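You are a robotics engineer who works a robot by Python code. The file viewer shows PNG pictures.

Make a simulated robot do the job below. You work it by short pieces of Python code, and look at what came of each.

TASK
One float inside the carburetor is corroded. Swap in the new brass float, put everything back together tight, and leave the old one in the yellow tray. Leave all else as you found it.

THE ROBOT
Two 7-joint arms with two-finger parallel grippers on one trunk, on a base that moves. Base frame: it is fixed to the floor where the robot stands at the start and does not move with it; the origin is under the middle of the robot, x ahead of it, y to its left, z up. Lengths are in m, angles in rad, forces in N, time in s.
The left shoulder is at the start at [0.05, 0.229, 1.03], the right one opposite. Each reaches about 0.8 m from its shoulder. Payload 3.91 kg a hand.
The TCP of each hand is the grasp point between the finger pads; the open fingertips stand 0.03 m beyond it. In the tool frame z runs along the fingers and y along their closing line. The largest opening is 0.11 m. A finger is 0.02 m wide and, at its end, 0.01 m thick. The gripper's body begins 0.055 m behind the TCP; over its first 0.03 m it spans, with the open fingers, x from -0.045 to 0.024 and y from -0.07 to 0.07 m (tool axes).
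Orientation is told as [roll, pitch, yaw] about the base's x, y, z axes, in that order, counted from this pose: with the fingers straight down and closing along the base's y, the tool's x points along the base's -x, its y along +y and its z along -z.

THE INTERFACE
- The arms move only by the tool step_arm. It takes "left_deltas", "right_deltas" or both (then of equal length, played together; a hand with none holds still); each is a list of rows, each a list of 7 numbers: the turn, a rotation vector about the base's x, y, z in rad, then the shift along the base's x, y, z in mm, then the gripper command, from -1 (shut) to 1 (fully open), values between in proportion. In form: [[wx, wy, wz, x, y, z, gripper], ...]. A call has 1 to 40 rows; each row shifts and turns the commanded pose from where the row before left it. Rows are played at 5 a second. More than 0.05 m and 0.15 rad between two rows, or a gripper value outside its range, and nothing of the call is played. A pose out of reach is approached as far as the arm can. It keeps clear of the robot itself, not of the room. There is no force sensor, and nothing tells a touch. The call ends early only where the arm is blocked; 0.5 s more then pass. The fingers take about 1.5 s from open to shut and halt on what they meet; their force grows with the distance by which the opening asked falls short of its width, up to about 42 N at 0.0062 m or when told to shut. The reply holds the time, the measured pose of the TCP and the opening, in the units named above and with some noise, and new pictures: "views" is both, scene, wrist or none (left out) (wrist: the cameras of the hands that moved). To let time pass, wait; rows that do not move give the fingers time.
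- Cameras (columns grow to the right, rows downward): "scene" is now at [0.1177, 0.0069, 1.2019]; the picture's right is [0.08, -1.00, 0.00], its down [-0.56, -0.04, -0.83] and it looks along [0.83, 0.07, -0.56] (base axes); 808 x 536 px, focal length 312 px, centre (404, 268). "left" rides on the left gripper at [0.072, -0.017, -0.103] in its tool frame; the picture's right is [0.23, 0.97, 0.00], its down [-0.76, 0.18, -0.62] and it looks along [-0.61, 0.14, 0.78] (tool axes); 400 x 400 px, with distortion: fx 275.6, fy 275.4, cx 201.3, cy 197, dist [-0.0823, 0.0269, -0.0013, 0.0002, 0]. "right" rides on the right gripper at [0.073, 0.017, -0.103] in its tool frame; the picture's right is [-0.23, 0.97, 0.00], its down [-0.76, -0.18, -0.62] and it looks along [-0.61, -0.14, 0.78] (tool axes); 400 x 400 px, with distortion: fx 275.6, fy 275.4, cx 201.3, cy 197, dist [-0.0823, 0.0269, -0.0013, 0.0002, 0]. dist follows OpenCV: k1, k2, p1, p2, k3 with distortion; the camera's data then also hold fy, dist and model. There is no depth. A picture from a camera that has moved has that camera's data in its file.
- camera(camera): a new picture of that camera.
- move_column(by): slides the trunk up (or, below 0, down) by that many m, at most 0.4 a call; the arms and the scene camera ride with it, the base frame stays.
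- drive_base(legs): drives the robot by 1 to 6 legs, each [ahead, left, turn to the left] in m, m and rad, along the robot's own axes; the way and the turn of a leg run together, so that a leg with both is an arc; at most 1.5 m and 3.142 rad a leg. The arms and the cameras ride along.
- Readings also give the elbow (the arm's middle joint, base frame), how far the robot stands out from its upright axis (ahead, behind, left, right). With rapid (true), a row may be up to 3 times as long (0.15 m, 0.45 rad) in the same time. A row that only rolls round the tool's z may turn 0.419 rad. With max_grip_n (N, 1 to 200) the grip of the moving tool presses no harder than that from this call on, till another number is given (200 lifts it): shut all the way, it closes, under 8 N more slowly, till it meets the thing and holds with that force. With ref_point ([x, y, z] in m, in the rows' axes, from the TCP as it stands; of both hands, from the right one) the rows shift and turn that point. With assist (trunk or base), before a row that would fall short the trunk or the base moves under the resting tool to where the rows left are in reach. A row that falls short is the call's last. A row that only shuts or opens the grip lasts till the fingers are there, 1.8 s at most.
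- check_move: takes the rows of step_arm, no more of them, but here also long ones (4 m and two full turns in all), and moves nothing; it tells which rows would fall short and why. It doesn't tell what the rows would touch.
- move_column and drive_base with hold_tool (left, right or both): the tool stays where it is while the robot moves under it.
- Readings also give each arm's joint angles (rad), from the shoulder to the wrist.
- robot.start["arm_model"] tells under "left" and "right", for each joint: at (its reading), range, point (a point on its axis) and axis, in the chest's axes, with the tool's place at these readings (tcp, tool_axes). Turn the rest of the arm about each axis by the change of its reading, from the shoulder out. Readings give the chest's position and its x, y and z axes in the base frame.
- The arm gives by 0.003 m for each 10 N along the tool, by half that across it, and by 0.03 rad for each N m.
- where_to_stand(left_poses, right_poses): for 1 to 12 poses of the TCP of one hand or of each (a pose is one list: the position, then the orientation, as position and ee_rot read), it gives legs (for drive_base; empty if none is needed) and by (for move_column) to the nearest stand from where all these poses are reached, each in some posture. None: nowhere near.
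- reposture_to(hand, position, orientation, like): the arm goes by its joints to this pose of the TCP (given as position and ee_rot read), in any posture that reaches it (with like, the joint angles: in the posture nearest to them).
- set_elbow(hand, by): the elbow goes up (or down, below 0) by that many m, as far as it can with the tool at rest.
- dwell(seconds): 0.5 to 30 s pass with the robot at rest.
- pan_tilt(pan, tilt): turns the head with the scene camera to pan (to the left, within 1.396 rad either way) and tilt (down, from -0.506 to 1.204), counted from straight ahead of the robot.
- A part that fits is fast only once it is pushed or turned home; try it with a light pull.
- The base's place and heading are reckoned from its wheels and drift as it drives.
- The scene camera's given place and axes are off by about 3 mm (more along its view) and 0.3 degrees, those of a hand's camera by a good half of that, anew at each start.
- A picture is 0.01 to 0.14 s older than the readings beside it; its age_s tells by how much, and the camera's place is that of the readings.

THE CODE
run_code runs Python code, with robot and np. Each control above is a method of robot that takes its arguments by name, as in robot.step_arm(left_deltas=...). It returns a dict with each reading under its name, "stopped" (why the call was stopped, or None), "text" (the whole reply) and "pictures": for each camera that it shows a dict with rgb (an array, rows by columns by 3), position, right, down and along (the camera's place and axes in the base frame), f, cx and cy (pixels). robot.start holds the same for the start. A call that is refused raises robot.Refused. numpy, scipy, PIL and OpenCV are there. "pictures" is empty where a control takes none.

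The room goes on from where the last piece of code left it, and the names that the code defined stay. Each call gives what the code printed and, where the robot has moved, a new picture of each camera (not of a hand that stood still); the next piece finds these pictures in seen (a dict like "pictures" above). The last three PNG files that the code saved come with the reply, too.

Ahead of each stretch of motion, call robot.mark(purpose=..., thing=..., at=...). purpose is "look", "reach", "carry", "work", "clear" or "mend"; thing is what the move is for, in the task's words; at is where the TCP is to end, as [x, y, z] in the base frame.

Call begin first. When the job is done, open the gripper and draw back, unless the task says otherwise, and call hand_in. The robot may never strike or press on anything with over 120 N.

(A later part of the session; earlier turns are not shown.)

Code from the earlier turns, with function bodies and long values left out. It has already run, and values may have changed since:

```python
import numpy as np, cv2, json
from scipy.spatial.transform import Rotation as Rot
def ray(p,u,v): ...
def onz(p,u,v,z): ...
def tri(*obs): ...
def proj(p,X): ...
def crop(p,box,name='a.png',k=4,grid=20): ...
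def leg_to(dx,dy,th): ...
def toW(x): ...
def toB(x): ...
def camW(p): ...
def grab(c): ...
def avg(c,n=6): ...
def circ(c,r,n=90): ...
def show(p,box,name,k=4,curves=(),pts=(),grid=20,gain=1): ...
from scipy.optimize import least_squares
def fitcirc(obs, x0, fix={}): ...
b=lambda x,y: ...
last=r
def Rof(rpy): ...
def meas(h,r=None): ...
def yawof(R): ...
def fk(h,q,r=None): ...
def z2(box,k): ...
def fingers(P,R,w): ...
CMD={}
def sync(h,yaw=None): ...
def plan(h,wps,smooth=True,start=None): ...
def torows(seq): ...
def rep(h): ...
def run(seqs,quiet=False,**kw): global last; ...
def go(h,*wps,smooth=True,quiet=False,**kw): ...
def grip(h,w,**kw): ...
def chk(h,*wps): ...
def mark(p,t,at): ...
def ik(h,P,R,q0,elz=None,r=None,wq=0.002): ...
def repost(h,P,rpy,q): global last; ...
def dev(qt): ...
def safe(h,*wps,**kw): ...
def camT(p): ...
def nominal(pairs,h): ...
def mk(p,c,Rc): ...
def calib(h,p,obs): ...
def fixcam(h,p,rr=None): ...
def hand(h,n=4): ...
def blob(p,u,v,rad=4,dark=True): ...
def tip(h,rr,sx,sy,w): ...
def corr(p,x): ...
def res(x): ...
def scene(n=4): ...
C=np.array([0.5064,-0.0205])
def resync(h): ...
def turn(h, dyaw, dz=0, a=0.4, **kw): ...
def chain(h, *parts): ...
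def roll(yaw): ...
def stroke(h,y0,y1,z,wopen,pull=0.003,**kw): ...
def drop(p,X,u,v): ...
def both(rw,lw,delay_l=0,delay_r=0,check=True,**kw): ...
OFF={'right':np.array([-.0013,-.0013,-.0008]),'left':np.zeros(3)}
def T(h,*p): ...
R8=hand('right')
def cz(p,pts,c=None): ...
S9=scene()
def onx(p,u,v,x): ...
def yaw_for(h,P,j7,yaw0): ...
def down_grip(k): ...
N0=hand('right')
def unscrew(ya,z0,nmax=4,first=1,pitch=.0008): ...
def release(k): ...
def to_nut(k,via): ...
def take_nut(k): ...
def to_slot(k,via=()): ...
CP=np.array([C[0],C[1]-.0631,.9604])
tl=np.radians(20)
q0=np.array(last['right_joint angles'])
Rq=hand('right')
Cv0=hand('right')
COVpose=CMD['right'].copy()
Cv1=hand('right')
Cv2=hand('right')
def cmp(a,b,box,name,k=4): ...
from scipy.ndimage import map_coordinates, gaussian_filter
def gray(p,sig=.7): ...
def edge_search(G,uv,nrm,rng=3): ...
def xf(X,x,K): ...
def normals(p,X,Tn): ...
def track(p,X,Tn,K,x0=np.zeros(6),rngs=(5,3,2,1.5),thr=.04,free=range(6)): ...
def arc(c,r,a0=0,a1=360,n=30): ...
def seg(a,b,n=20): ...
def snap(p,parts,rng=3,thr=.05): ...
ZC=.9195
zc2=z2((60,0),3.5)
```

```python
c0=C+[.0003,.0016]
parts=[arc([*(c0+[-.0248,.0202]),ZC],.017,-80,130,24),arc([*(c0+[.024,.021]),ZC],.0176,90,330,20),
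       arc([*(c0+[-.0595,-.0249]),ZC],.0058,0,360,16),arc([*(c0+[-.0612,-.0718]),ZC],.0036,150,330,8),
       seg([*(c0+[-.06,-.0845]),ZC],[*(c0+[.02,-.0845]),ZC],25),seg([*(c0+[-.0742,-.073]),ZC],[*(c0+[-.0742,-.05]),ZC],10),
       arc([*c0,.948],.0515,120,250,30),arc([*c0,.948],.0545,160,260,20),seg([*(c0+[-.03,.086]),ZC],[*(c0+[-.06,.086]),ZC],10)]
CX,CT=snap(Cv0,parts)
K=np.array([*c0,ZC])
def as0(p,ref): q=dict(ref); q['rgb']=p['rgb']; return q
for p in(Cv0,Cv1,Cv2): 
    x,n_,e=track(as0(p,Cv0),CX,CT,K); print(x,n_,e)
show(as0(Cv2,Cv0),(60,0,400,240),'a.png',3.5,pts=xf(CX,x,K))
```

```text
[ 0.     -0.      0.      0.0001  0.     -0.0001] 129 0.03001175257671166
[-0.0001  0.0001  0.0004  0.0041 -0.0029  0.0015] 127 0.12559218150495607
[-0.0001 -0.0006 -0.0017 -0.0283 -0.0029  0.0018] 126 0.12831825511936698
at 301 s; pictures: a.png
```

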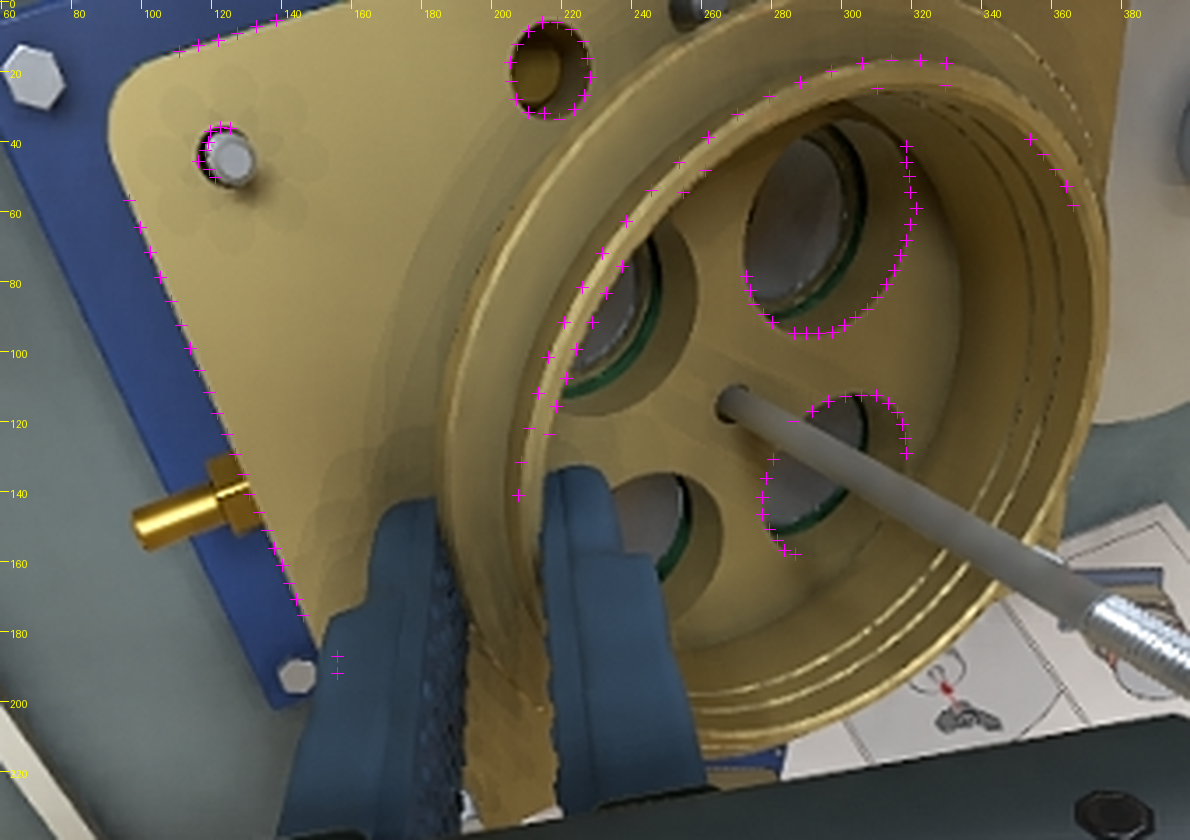

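```python
go('right',dict(d=[0,-.0007,.001],roll=tl+.04,n=3))
Cv3=hand('right'); x,n_,e=track(as0(Cv3,Cv0),CX,CT,K,x); print(x,n_,e)
show(scene(),(330,230,500,380),'c.png',7,grid=10)
```

```text
right t=302.2 P=[ 0.5056 -0.0831  0.9663] err_mm=[-2.8  0.2 -4.2] yaw=0.000 rerr=[-0.017  0.004  0.001] w=0.0144 j7=-1.946 
[-0.0002 -0.0018 -0.0039 -0.0726 -0.0031  0.0019] 124 0.1490310154777086
at 302 s; pictures: scene, c.png
```

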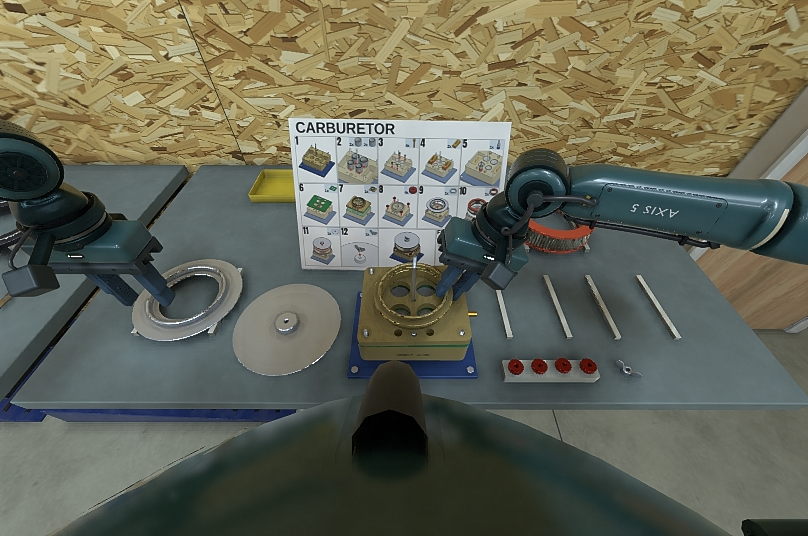

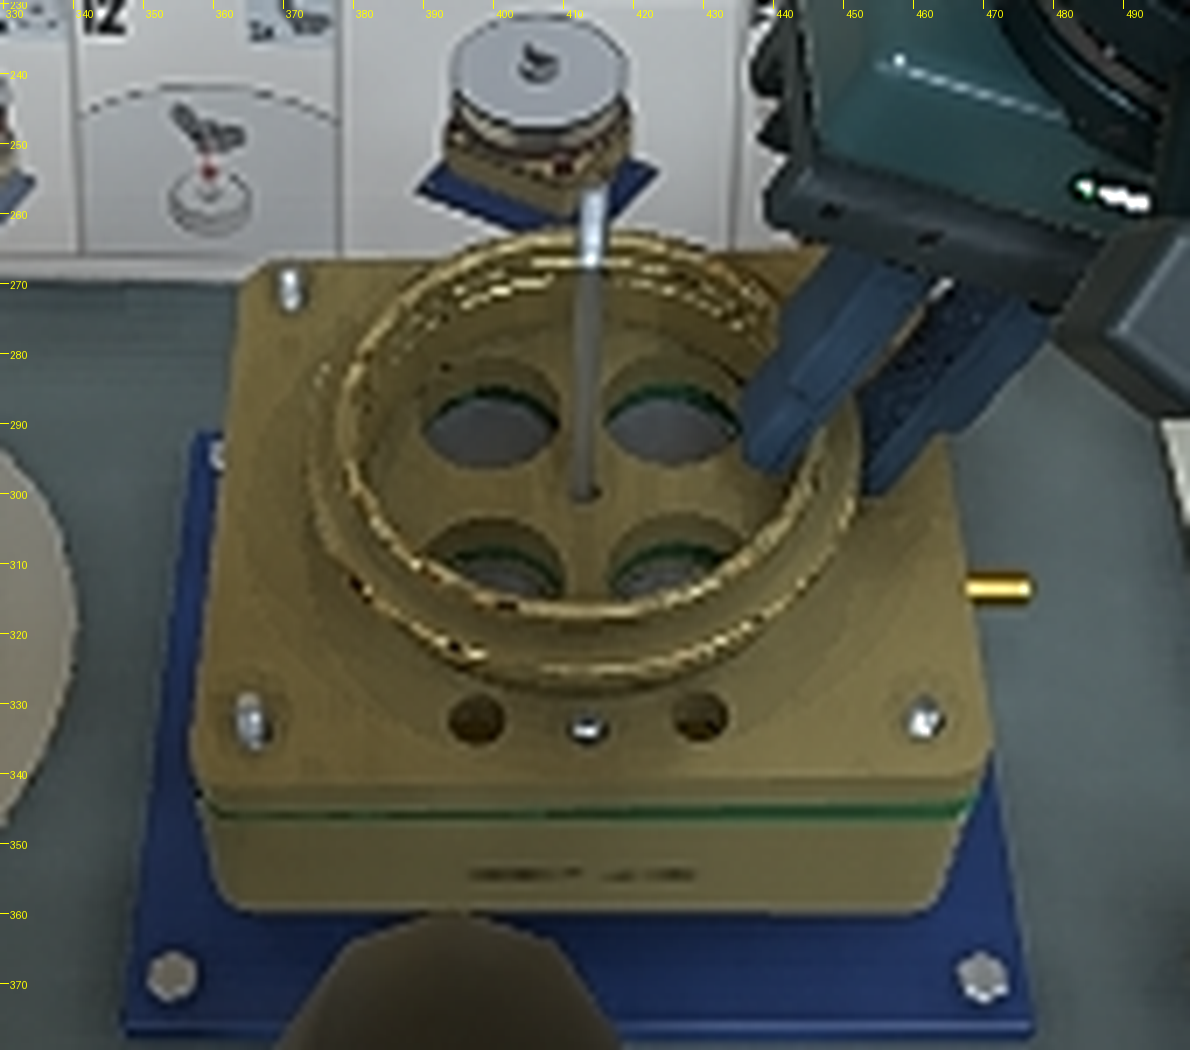

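```python
CP2=np.array([C[0],C[1]-.0742,.947])
mark('mend','carburetor cover',CP2)
P0=COVpose[:3]
run({'right':chain('right',[dict(p=P0+[0,-.0013,-.0007],roll=tl+.073,n=4)],('g',.028))})
OFF['right']=np.array([-.002,.0002,-.0011])
run({'right':chain('right',[dict(p=P0+[0,-.002,.008],roll=tl,n=2,raw=1)],('g',.057),[dict(p=T('right',*CP2)+[0,0,.018],v=.008),dict(p=T('right',*CP2),v=.006)])})
Cw0=hand('right')
show(Cw0,(60,0,400,240),'a.png',3.5,[circ([*C,.948],.0515),[[*(C+[-.06,-.085]),ZC],[*(C+[.06,-.085]),ZC]],[[*(C+[-.06,-.085]),.9075],[*(C+[.06,-.085]),.9075]]]+fingers(*meas('right'),.057),gain=1.2)
show(scene(),(400,250,500,370),'c.png',9,grid=10,gain=1.2)
```

```text
right t=304.0 P=[ 0.5046 -0.0847  0.9599] err_mm=[-3.8 -0.8 -0.9] yaw=0.000 rerr=[-0.001  0.    -0.   ] w=0.0283 j7=-1.981 
right t=306.6 P=[ 0.506  -0.0957  0.9449] err_mm=[-2.4 -0.8 -3.2] yaw=0.000 rerr=[ 0.002 -0.001  0.001] w=0.0574 j7=-1.969
at 307 s; pictures: scene, right, a.png, c.png
```

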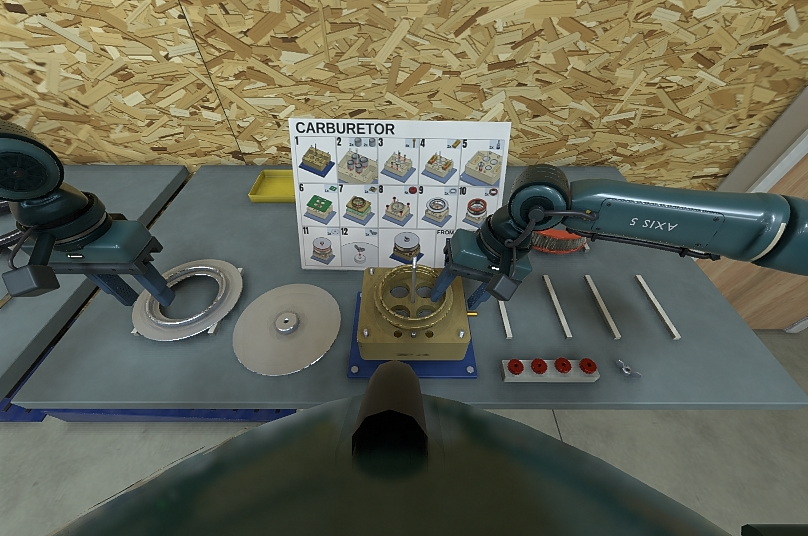

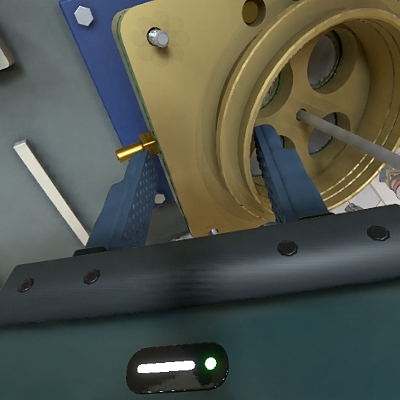

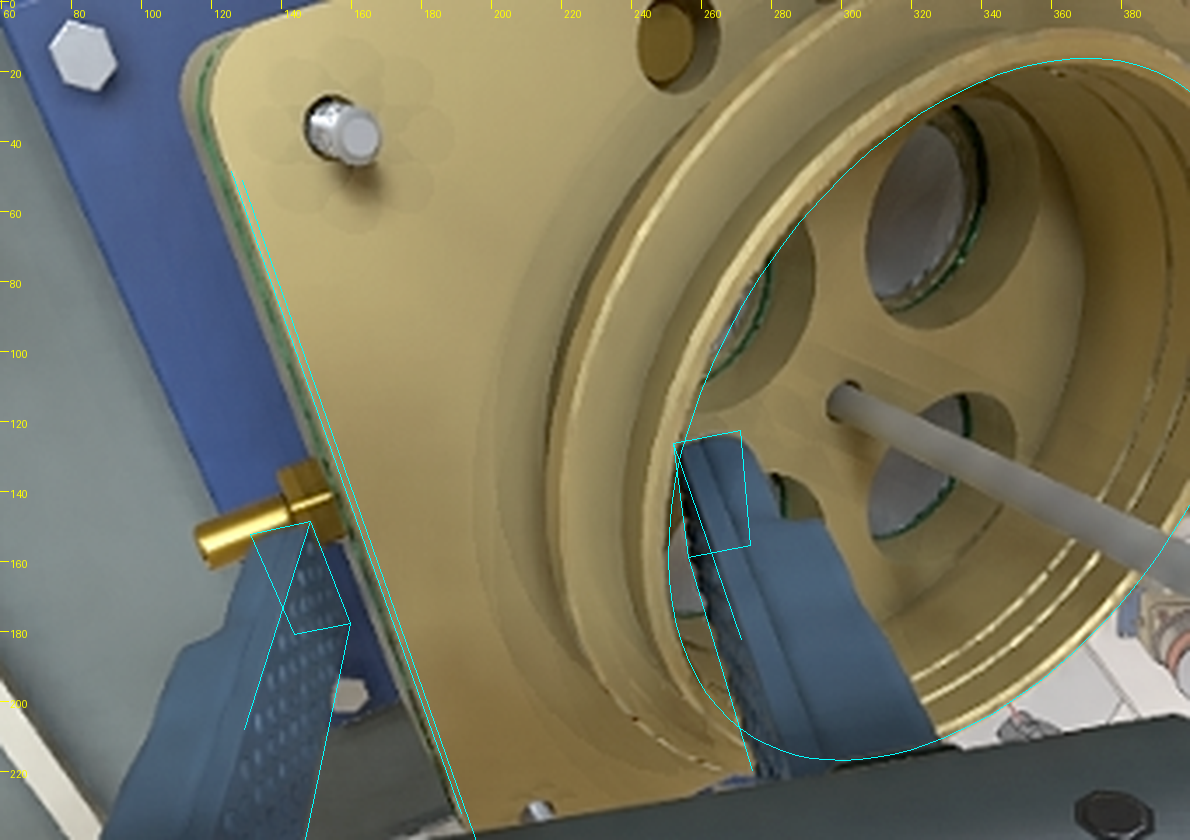

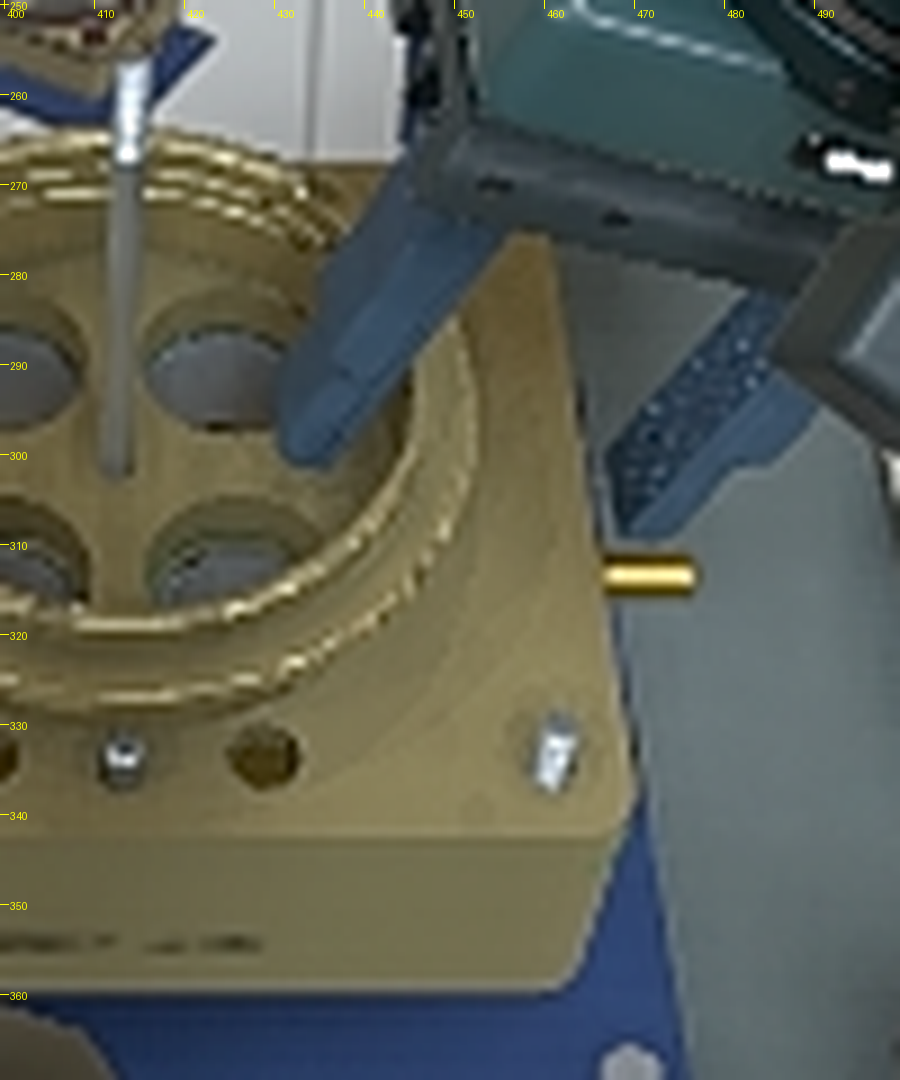

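```python
x,n_,e=track(Cw0,CX,CT,K,np.array([0,-.0016,0,0,0,0]),free=[0,1,2,5]); print(x,n_,e)
print('gasket line',[drop(Cw0,np.array([C[0]-.04,C[1]-.085+x[1]+.0016,0]),*zc2(*q)) for q in[(268,280)]])
Sx=scene(8)
P,R=meas('right')
for sx in (1,-1): print('tip',P+R@np.array([sx*.0097,-.0287,.03]),proj(Sx,P+R@np.array([sx*.0097,-.0287,.03])))
show(Sx,(450,280,490,325),'c.png',20,fingers(P,R,.0574),grid=5,gain=1.2)
# plate thickness from the earlier view of the side face
print(N0['position'])
zn=z2((140,90),6)
for q in[(200,197),(200,133)]:
    o_,d_=ray(N0,*zn(*q)); t=((C[1]-.085)-o_[1])/d_[1]; print(o_+t*d_)
```

```text
[-0.0013 -0.0021 -0.0019  0.      0.      0.0001] 109 0.29952293172845634
gasket line [np.float64(0.8818435223514608)]
tip [ 0.4964 -0.1124  0.9069] [[468.5272 310.2861]]
tip [ 0.5158 -0.1123  0.9069] [[466.9421 300.6581]]
[ 0.4591 -0.1664  1.0561]
[ 0.4635 -0.1055  0.9178]
[ 0.4647 -0.1055  0.9032]
at 307 s; pictures: c.png
```

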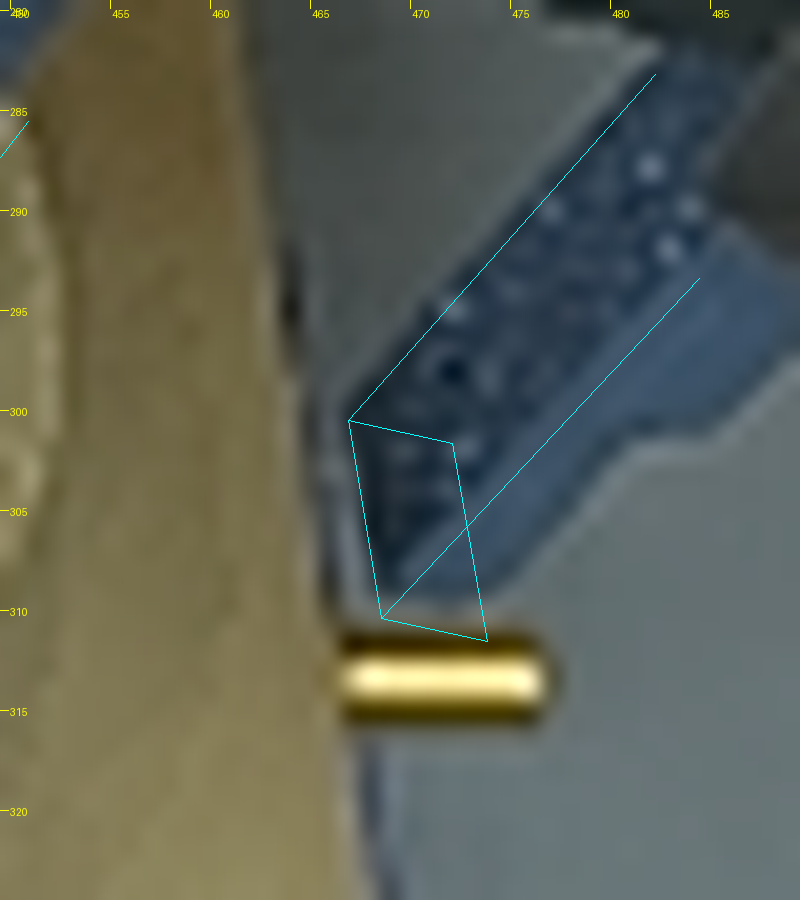

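```python
COVpose=CMD['right'].copy()
xw=x.copy(); CX2=xf(CX,xw,K); K2=K+xw[:3]
CX2,CT2=snap(Cw0,[(CX2,CT),arc([*K2[:2],K2[2]+.0225],.063,200,300,25)],rng=2)
grip('right',0.,max_grip_n=28)
Cw1=hand('right'); print(track(as0(Cw1,Cw0),CX2,CT2,K2))
mark('carry','carburetor cover',[.562,-.329,.867])
go('right',dict(d=[0,0,.011],roll=tl+.018,v=.003))
Cw2=hand('right'); x,n_,e=track(as0(Cw2,Cw0),CX2,CT2,K2); print(x,n_,e)
cmp(Cw0,Cw2,(60,0,400,240),'b.png',3.5)
show(scene(),(330,230,500,380),'c.png',7,grid=10)
```

```text
right t=307.6 P=[ 0.5058 -0.0953  0.9454] err_mm=[-2.6 -0.4 -2.7] yaw=0.000 rerr=[-0.017 -0.002 -0.001] w=0.0456 j7=-1.957 
(array([ 0.0002, -0.    ,  0.0005,  0.0162,  0.0002,  0.0003]), 126, 0.1363110881473775)
right t=309.3 P=[ 0.5065 -0.0894  0.961 ] err_mm=[-1.9  5.5  1.9] yaw=0.000 rerr=[ 0.019 -0.006 -0.002] w=0.0228 j7=-1.965 
[-0.0012  0.0007 -0.0035  0.0274  0.0776  0.04  ] 38 0.2754346048344377
at 310 s; pictures: scene, right, b.png, c.png
```

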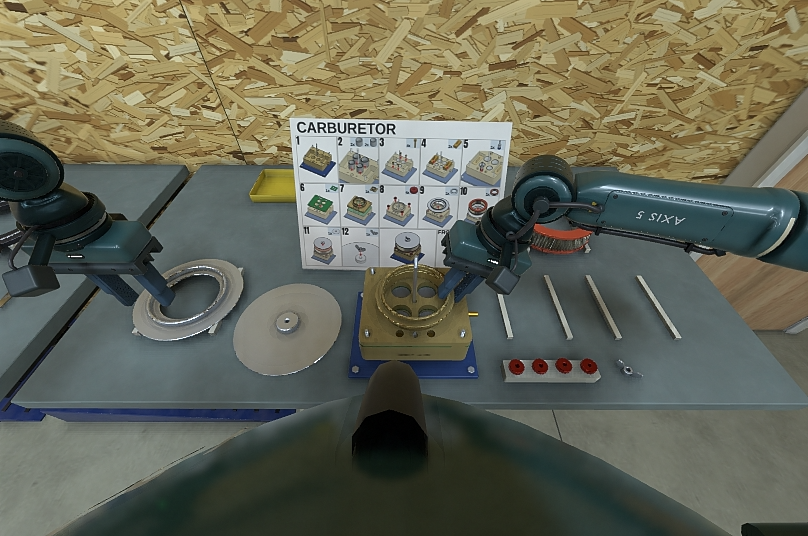

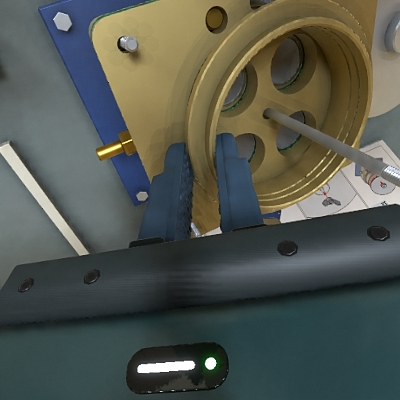

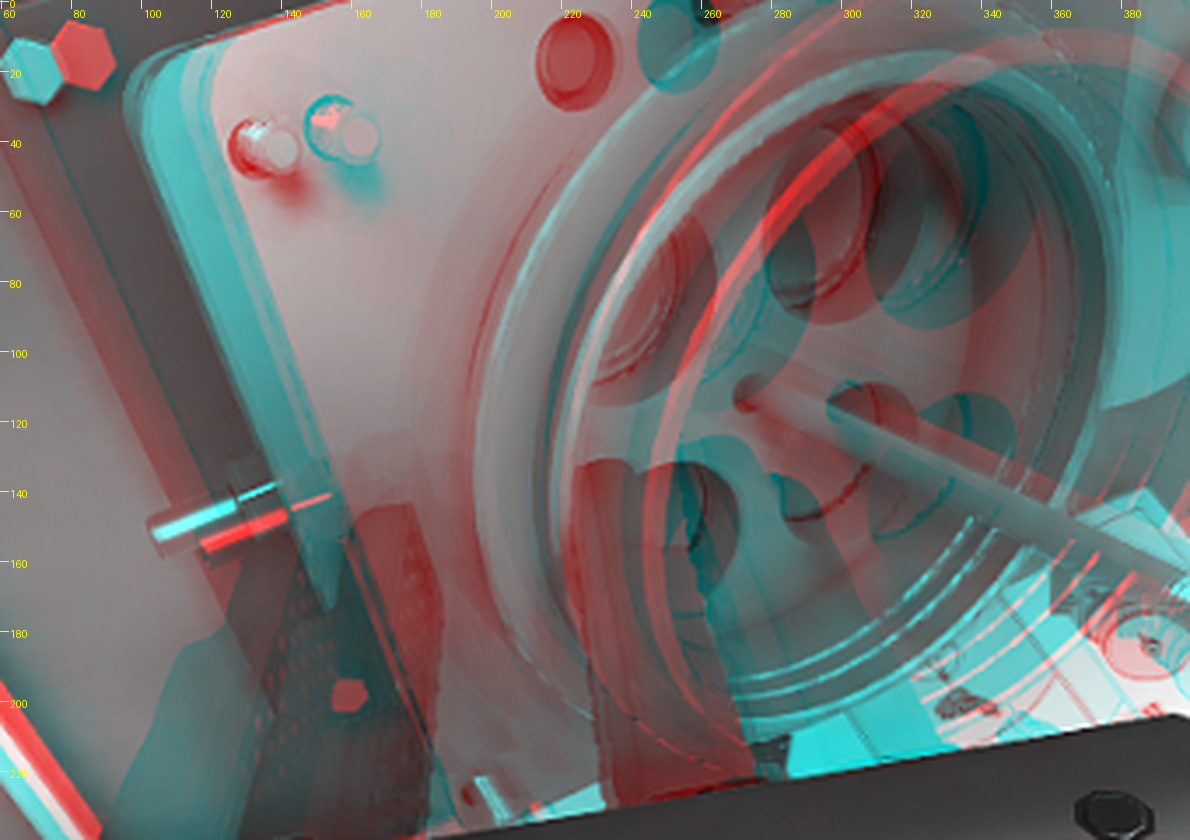

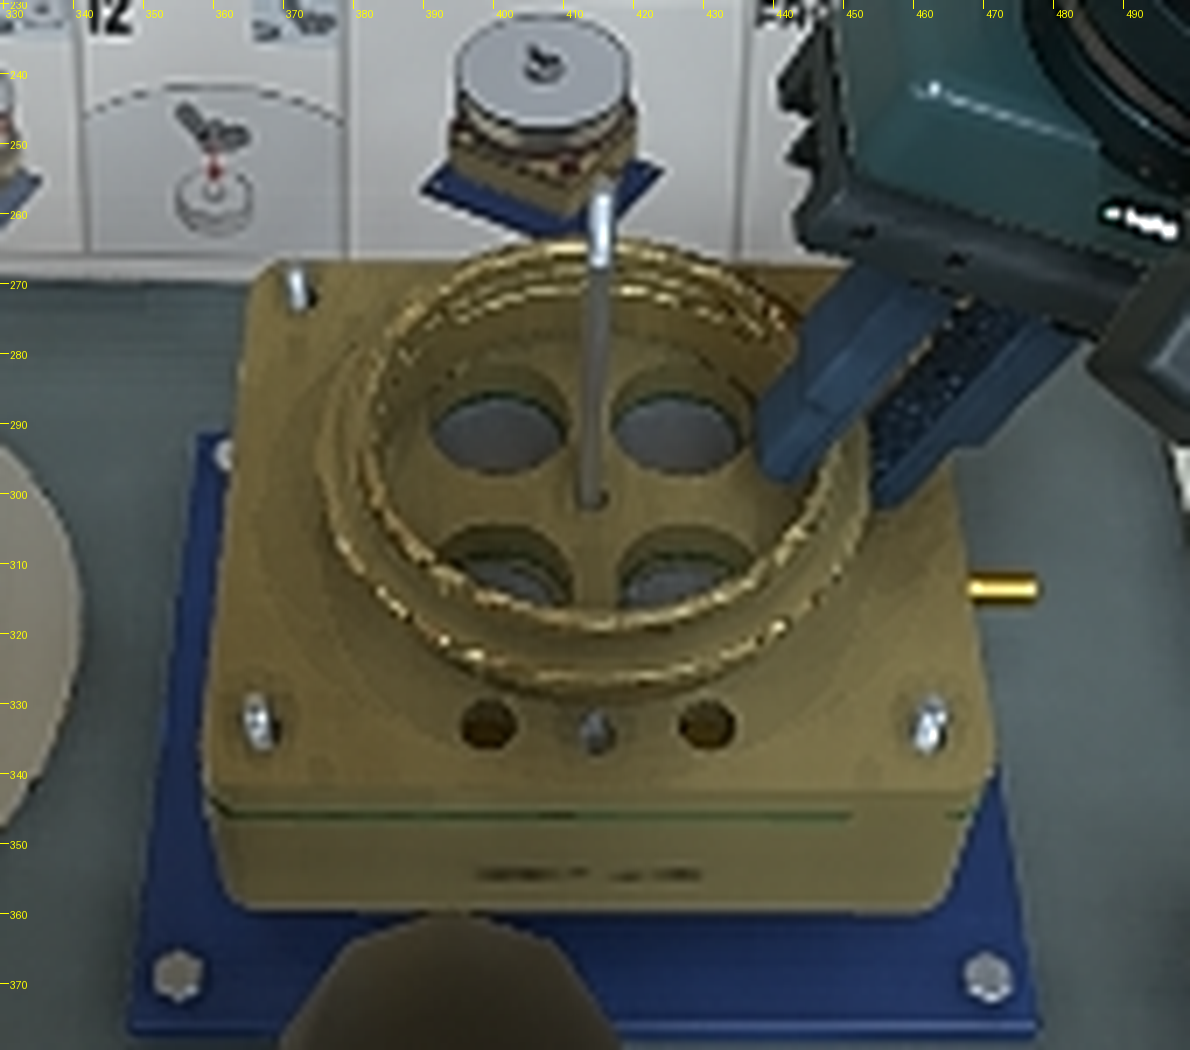

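```python
mark('mend','carburetor cover',[C[0],C[1]-.068,.99])
go('right',dict(p=COVpose[:3]+[0,.008,.017],w=.036,roll=tl,n=2),smooth=False,max_grip_n=200)
Cw3=hand('right')
x,n_,e=track(Cw3,CX,CT,K,np.array([0,-.0016,0,0,0,0])); print(x,n_,e)
def bores(p,z=ZC,rng=4,sh=np.zeros(2),init=None):
    out={}
    for k,(a,b_) in dict(FL=(-1,1),FR=(-1,-1),BL=(1,1),BR=(1,-1)).items():
        out[k]=circ([*(C+sh+[a*.024,b_*.021]),z],.0172)
    return list(out.values())
show(S9,(375,260,450,315),'a.png',14,bores(S9),grid=10,gain=1.3)
show(R8,(250,0,400,160),'b.png',6,bores(R8),grid=10,gain=1.6)
show(Cw3,(200,0,400,200),'c.png',5,bores(Cw3,sh=x[:2]+[.0003,.0016],z=ZC+x[2]),grid=10,gain=1.2)
```

```text
right t=310.8 P=[ 0.5066 -0.0879  0.9635] err_mm=[-1.8 -1.  -1.6] yaw=0.000 rerr=[ 0.001 -0.    -0.002] w=0.0358 j7=-1.939 
[ 0.0007 -0.0026 -0.0009 -0.0031 -0.0045  0.0009] 121 0.14824323854947044
at 311 s; pictures: scene, right, a.png, b.png, c.png
```

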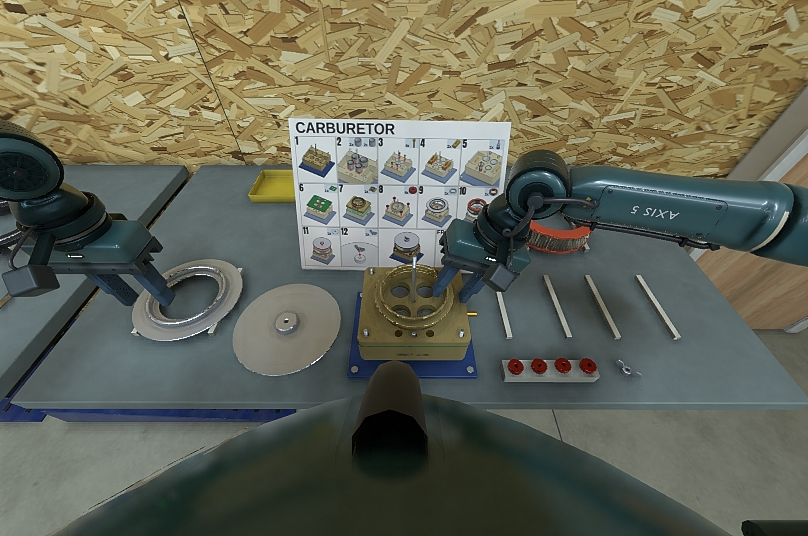

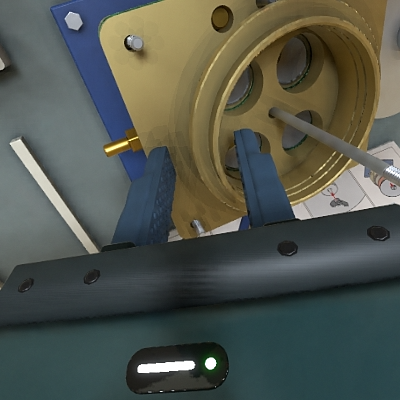

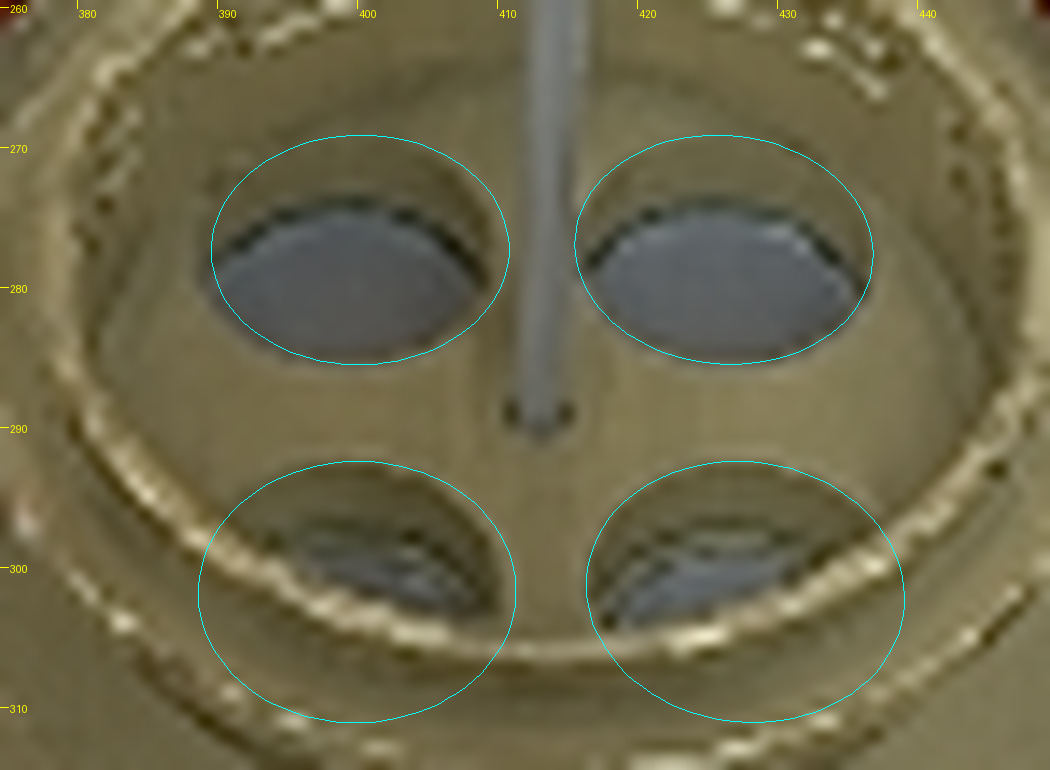

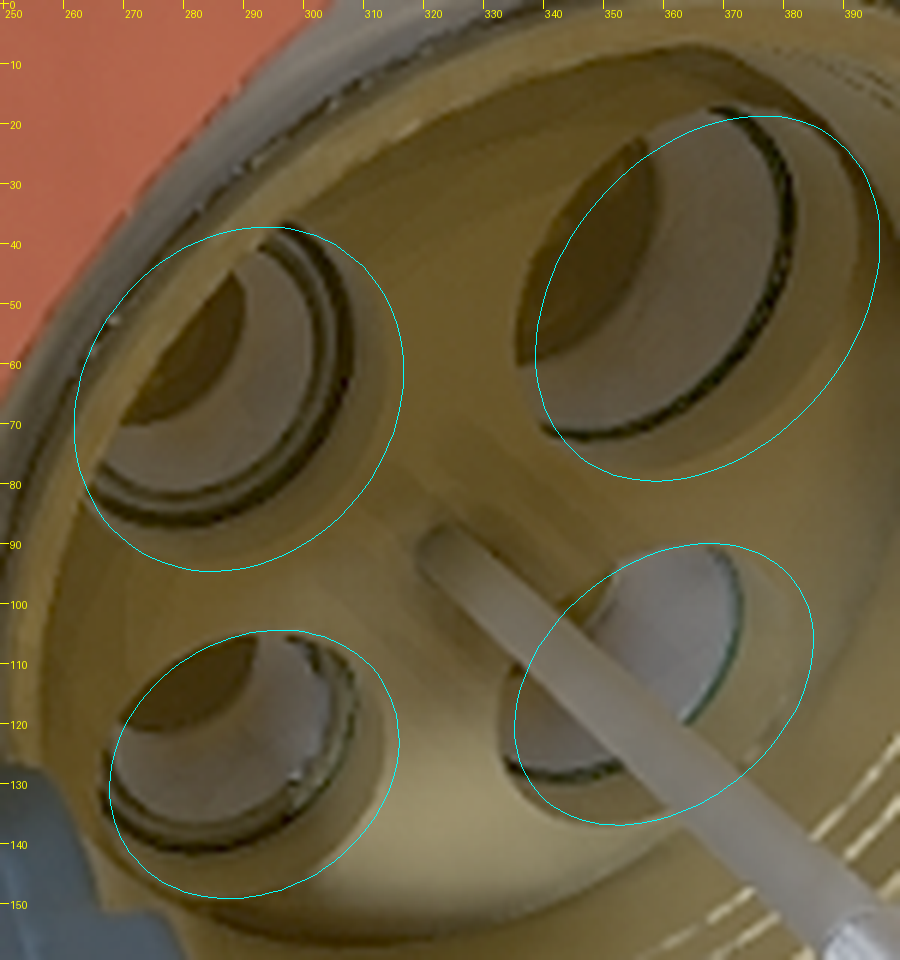

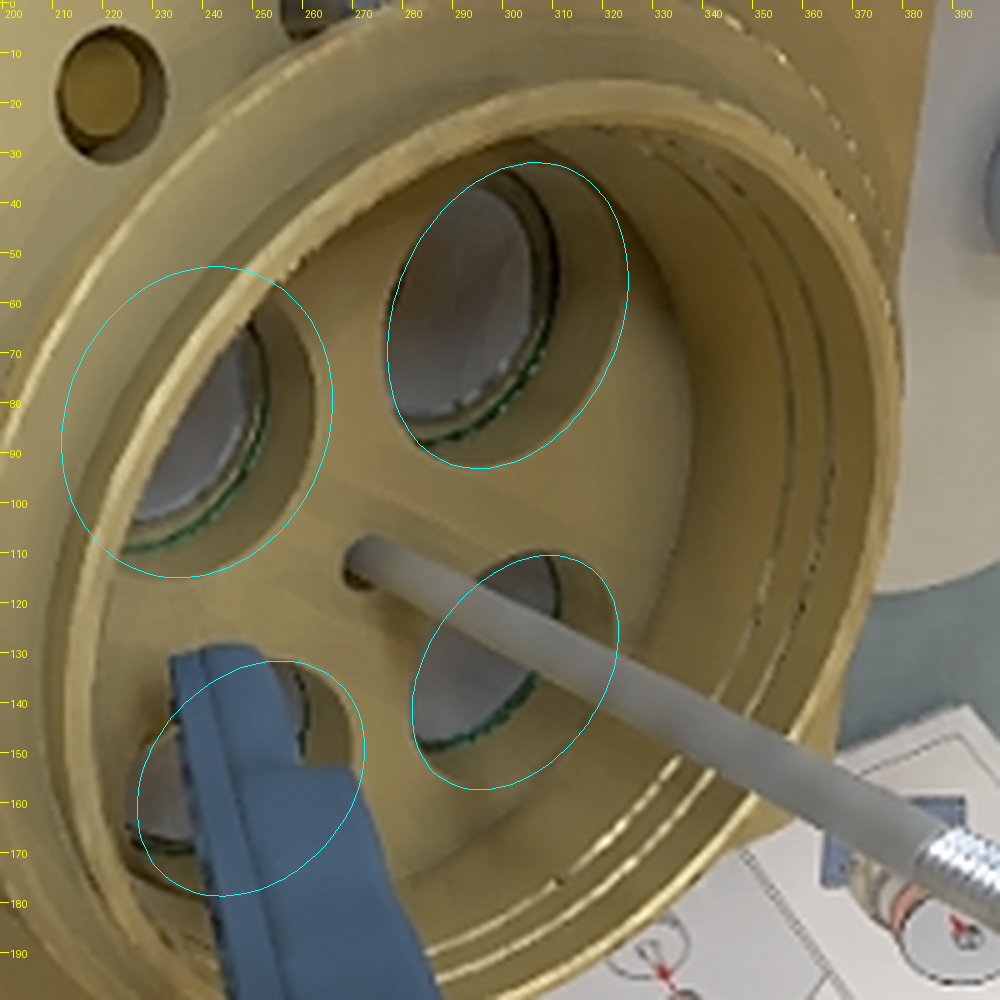

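```python
OFF['right']=np.array([-.0023,-.0005,-.0016])
xh=np.array([.676,.737]); YB=np.arctan2(-xh[1],-xh[0]); TB=np.radians(23)
CP3=np.array([*(C-.0097*xh),.9404])
mark('reach','carburetor cover',CP3)
safe('right',dict(p=[.505,-.09,.997],v=.016),dict(p=T('right',*(C-.058*xh),.997),roll=0,pitch=TB,yaw=YB,w=.050),dict(p=T('right',*CP3)+[0,0,.048],v=.02),dict(p=T('right',*CP3)+[0,0,.022],v=.01))
Cx0=hand('right')
def borec(sh=np.zeros(3)): return [circ(np.array([*(C+[a*.024,b_*.022]),ZC])+sh,.017) for a in(-1,1) for b_ in(-1,1)]
show(Cx0,(80,20,330,240),'a.png',5,borec()+[circ([*C,.948],.0515)]+fingers(*meas('right'),.05),pts=[[*C,ZC],[*C,1.027]],gain=1.3)
show(scene(),(350,200,490,360),'c.png',7,grid=10,gain=1.2)
```

```text
right t=316.7 P=[ 0.5001 -0.0269  0.9629] err_mm=[-2.   0.3 -1.1] yaw=-2.313 rerr=[-0.003 -0.001 -0.002] w=0.0505 j7=0.742
at 317 s; pictures: scene, right, a.png, c.png
```

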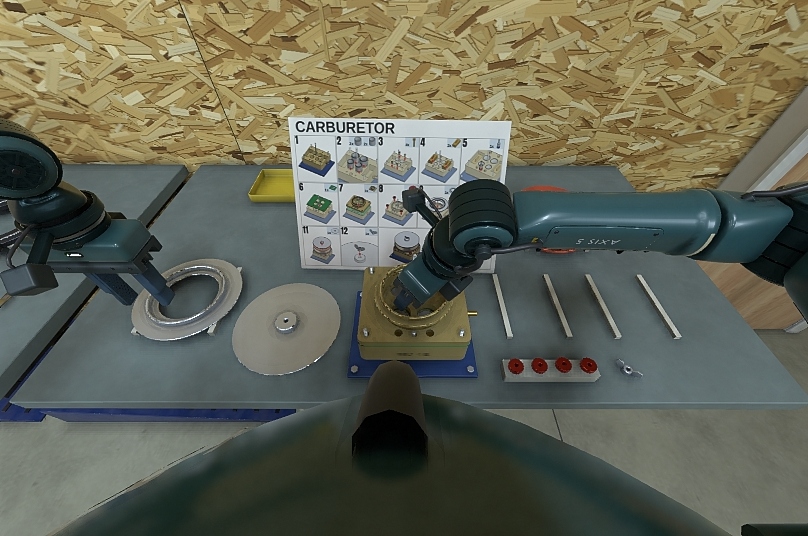

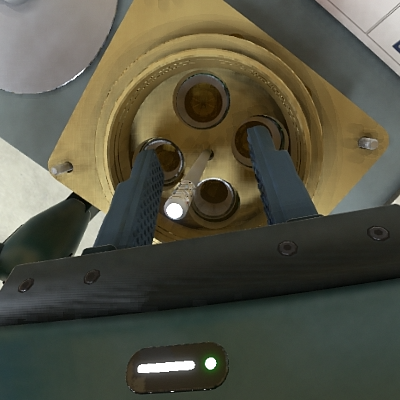

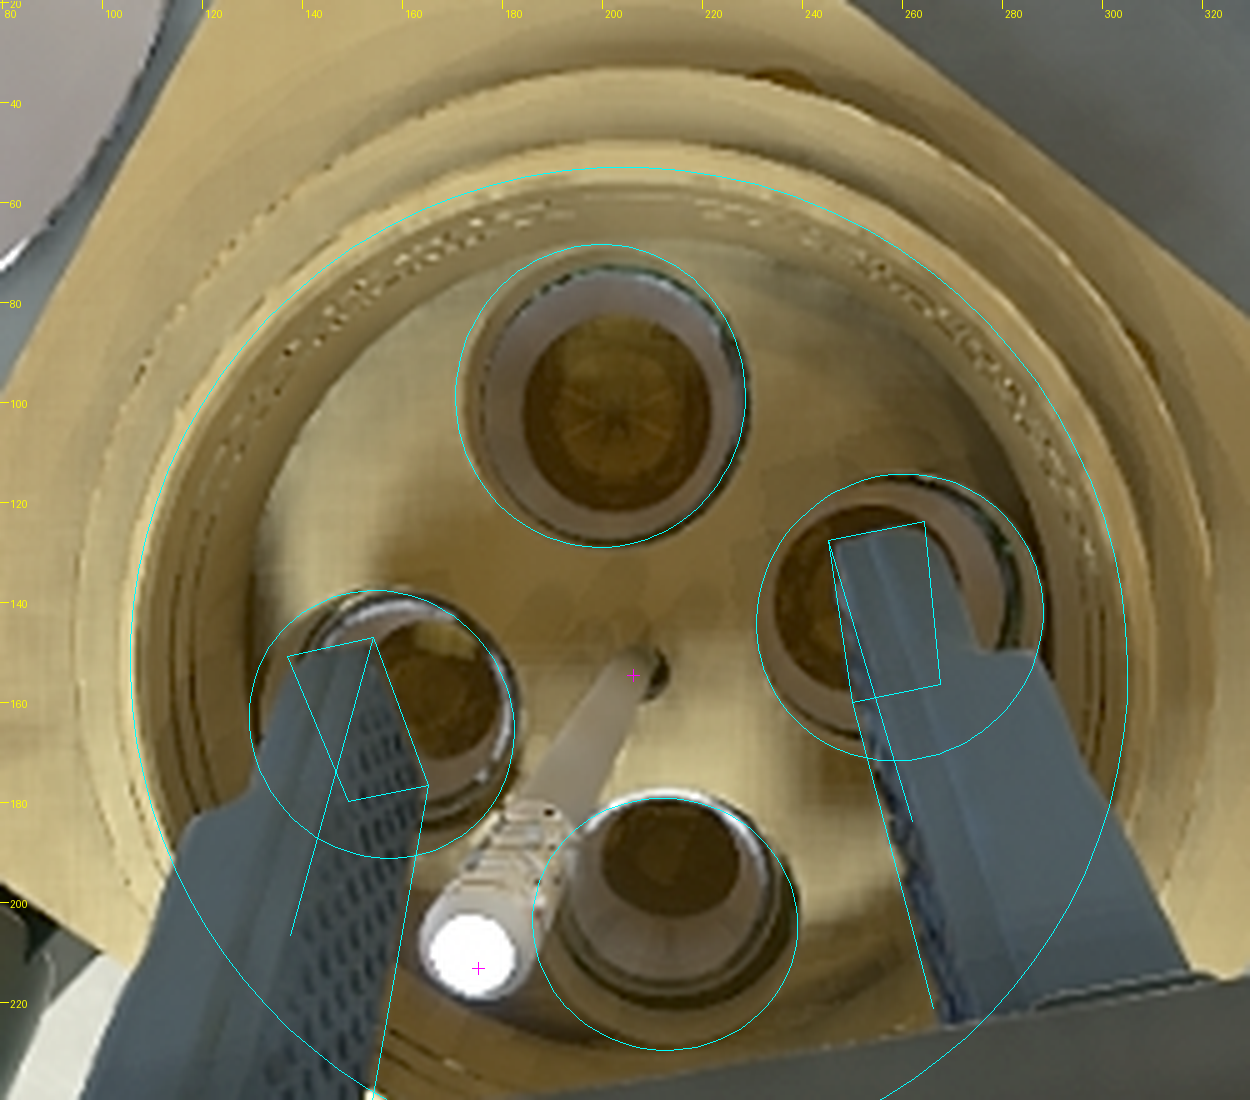

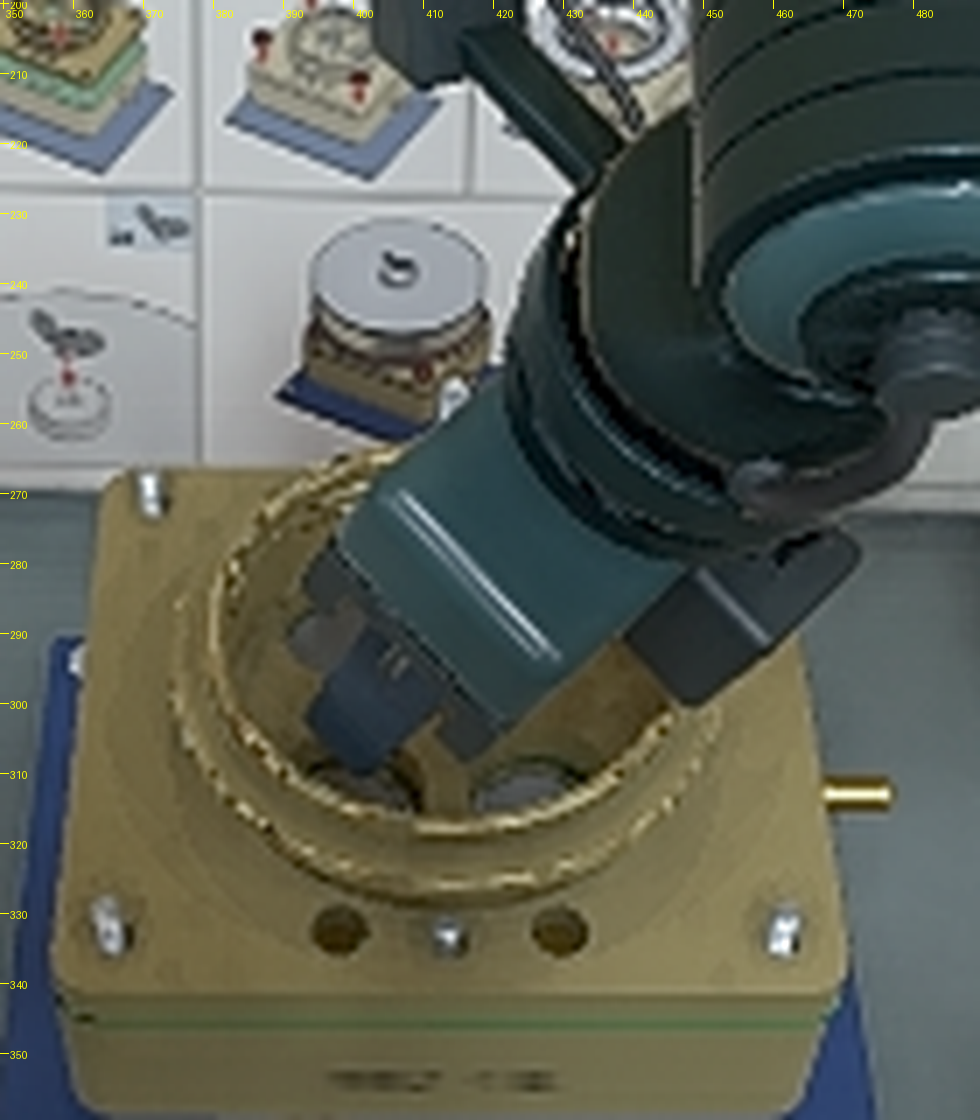

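```python
go('right',dict(p=T('right',*CP3)+[0,0,.0003],v=.005))
Cx1=hand('right')
show(Cx1,(80,20,330,240),'a.png',5,borec()+fingers(*meas('right'),.05),pts=[[*C,ZC],[*C,1.027]],gain=1.3)
```

```text
right t=318.4 P=[ 0.5006 -0.0273  0.9396] err_mm=[-1.6 -0.1 -2.7] yaw=-2.313 rerr=[-0.004 -0.    -0.002] w=0.0505 j7=0.747
at 318 s; pictures: scene, right, a.png
```

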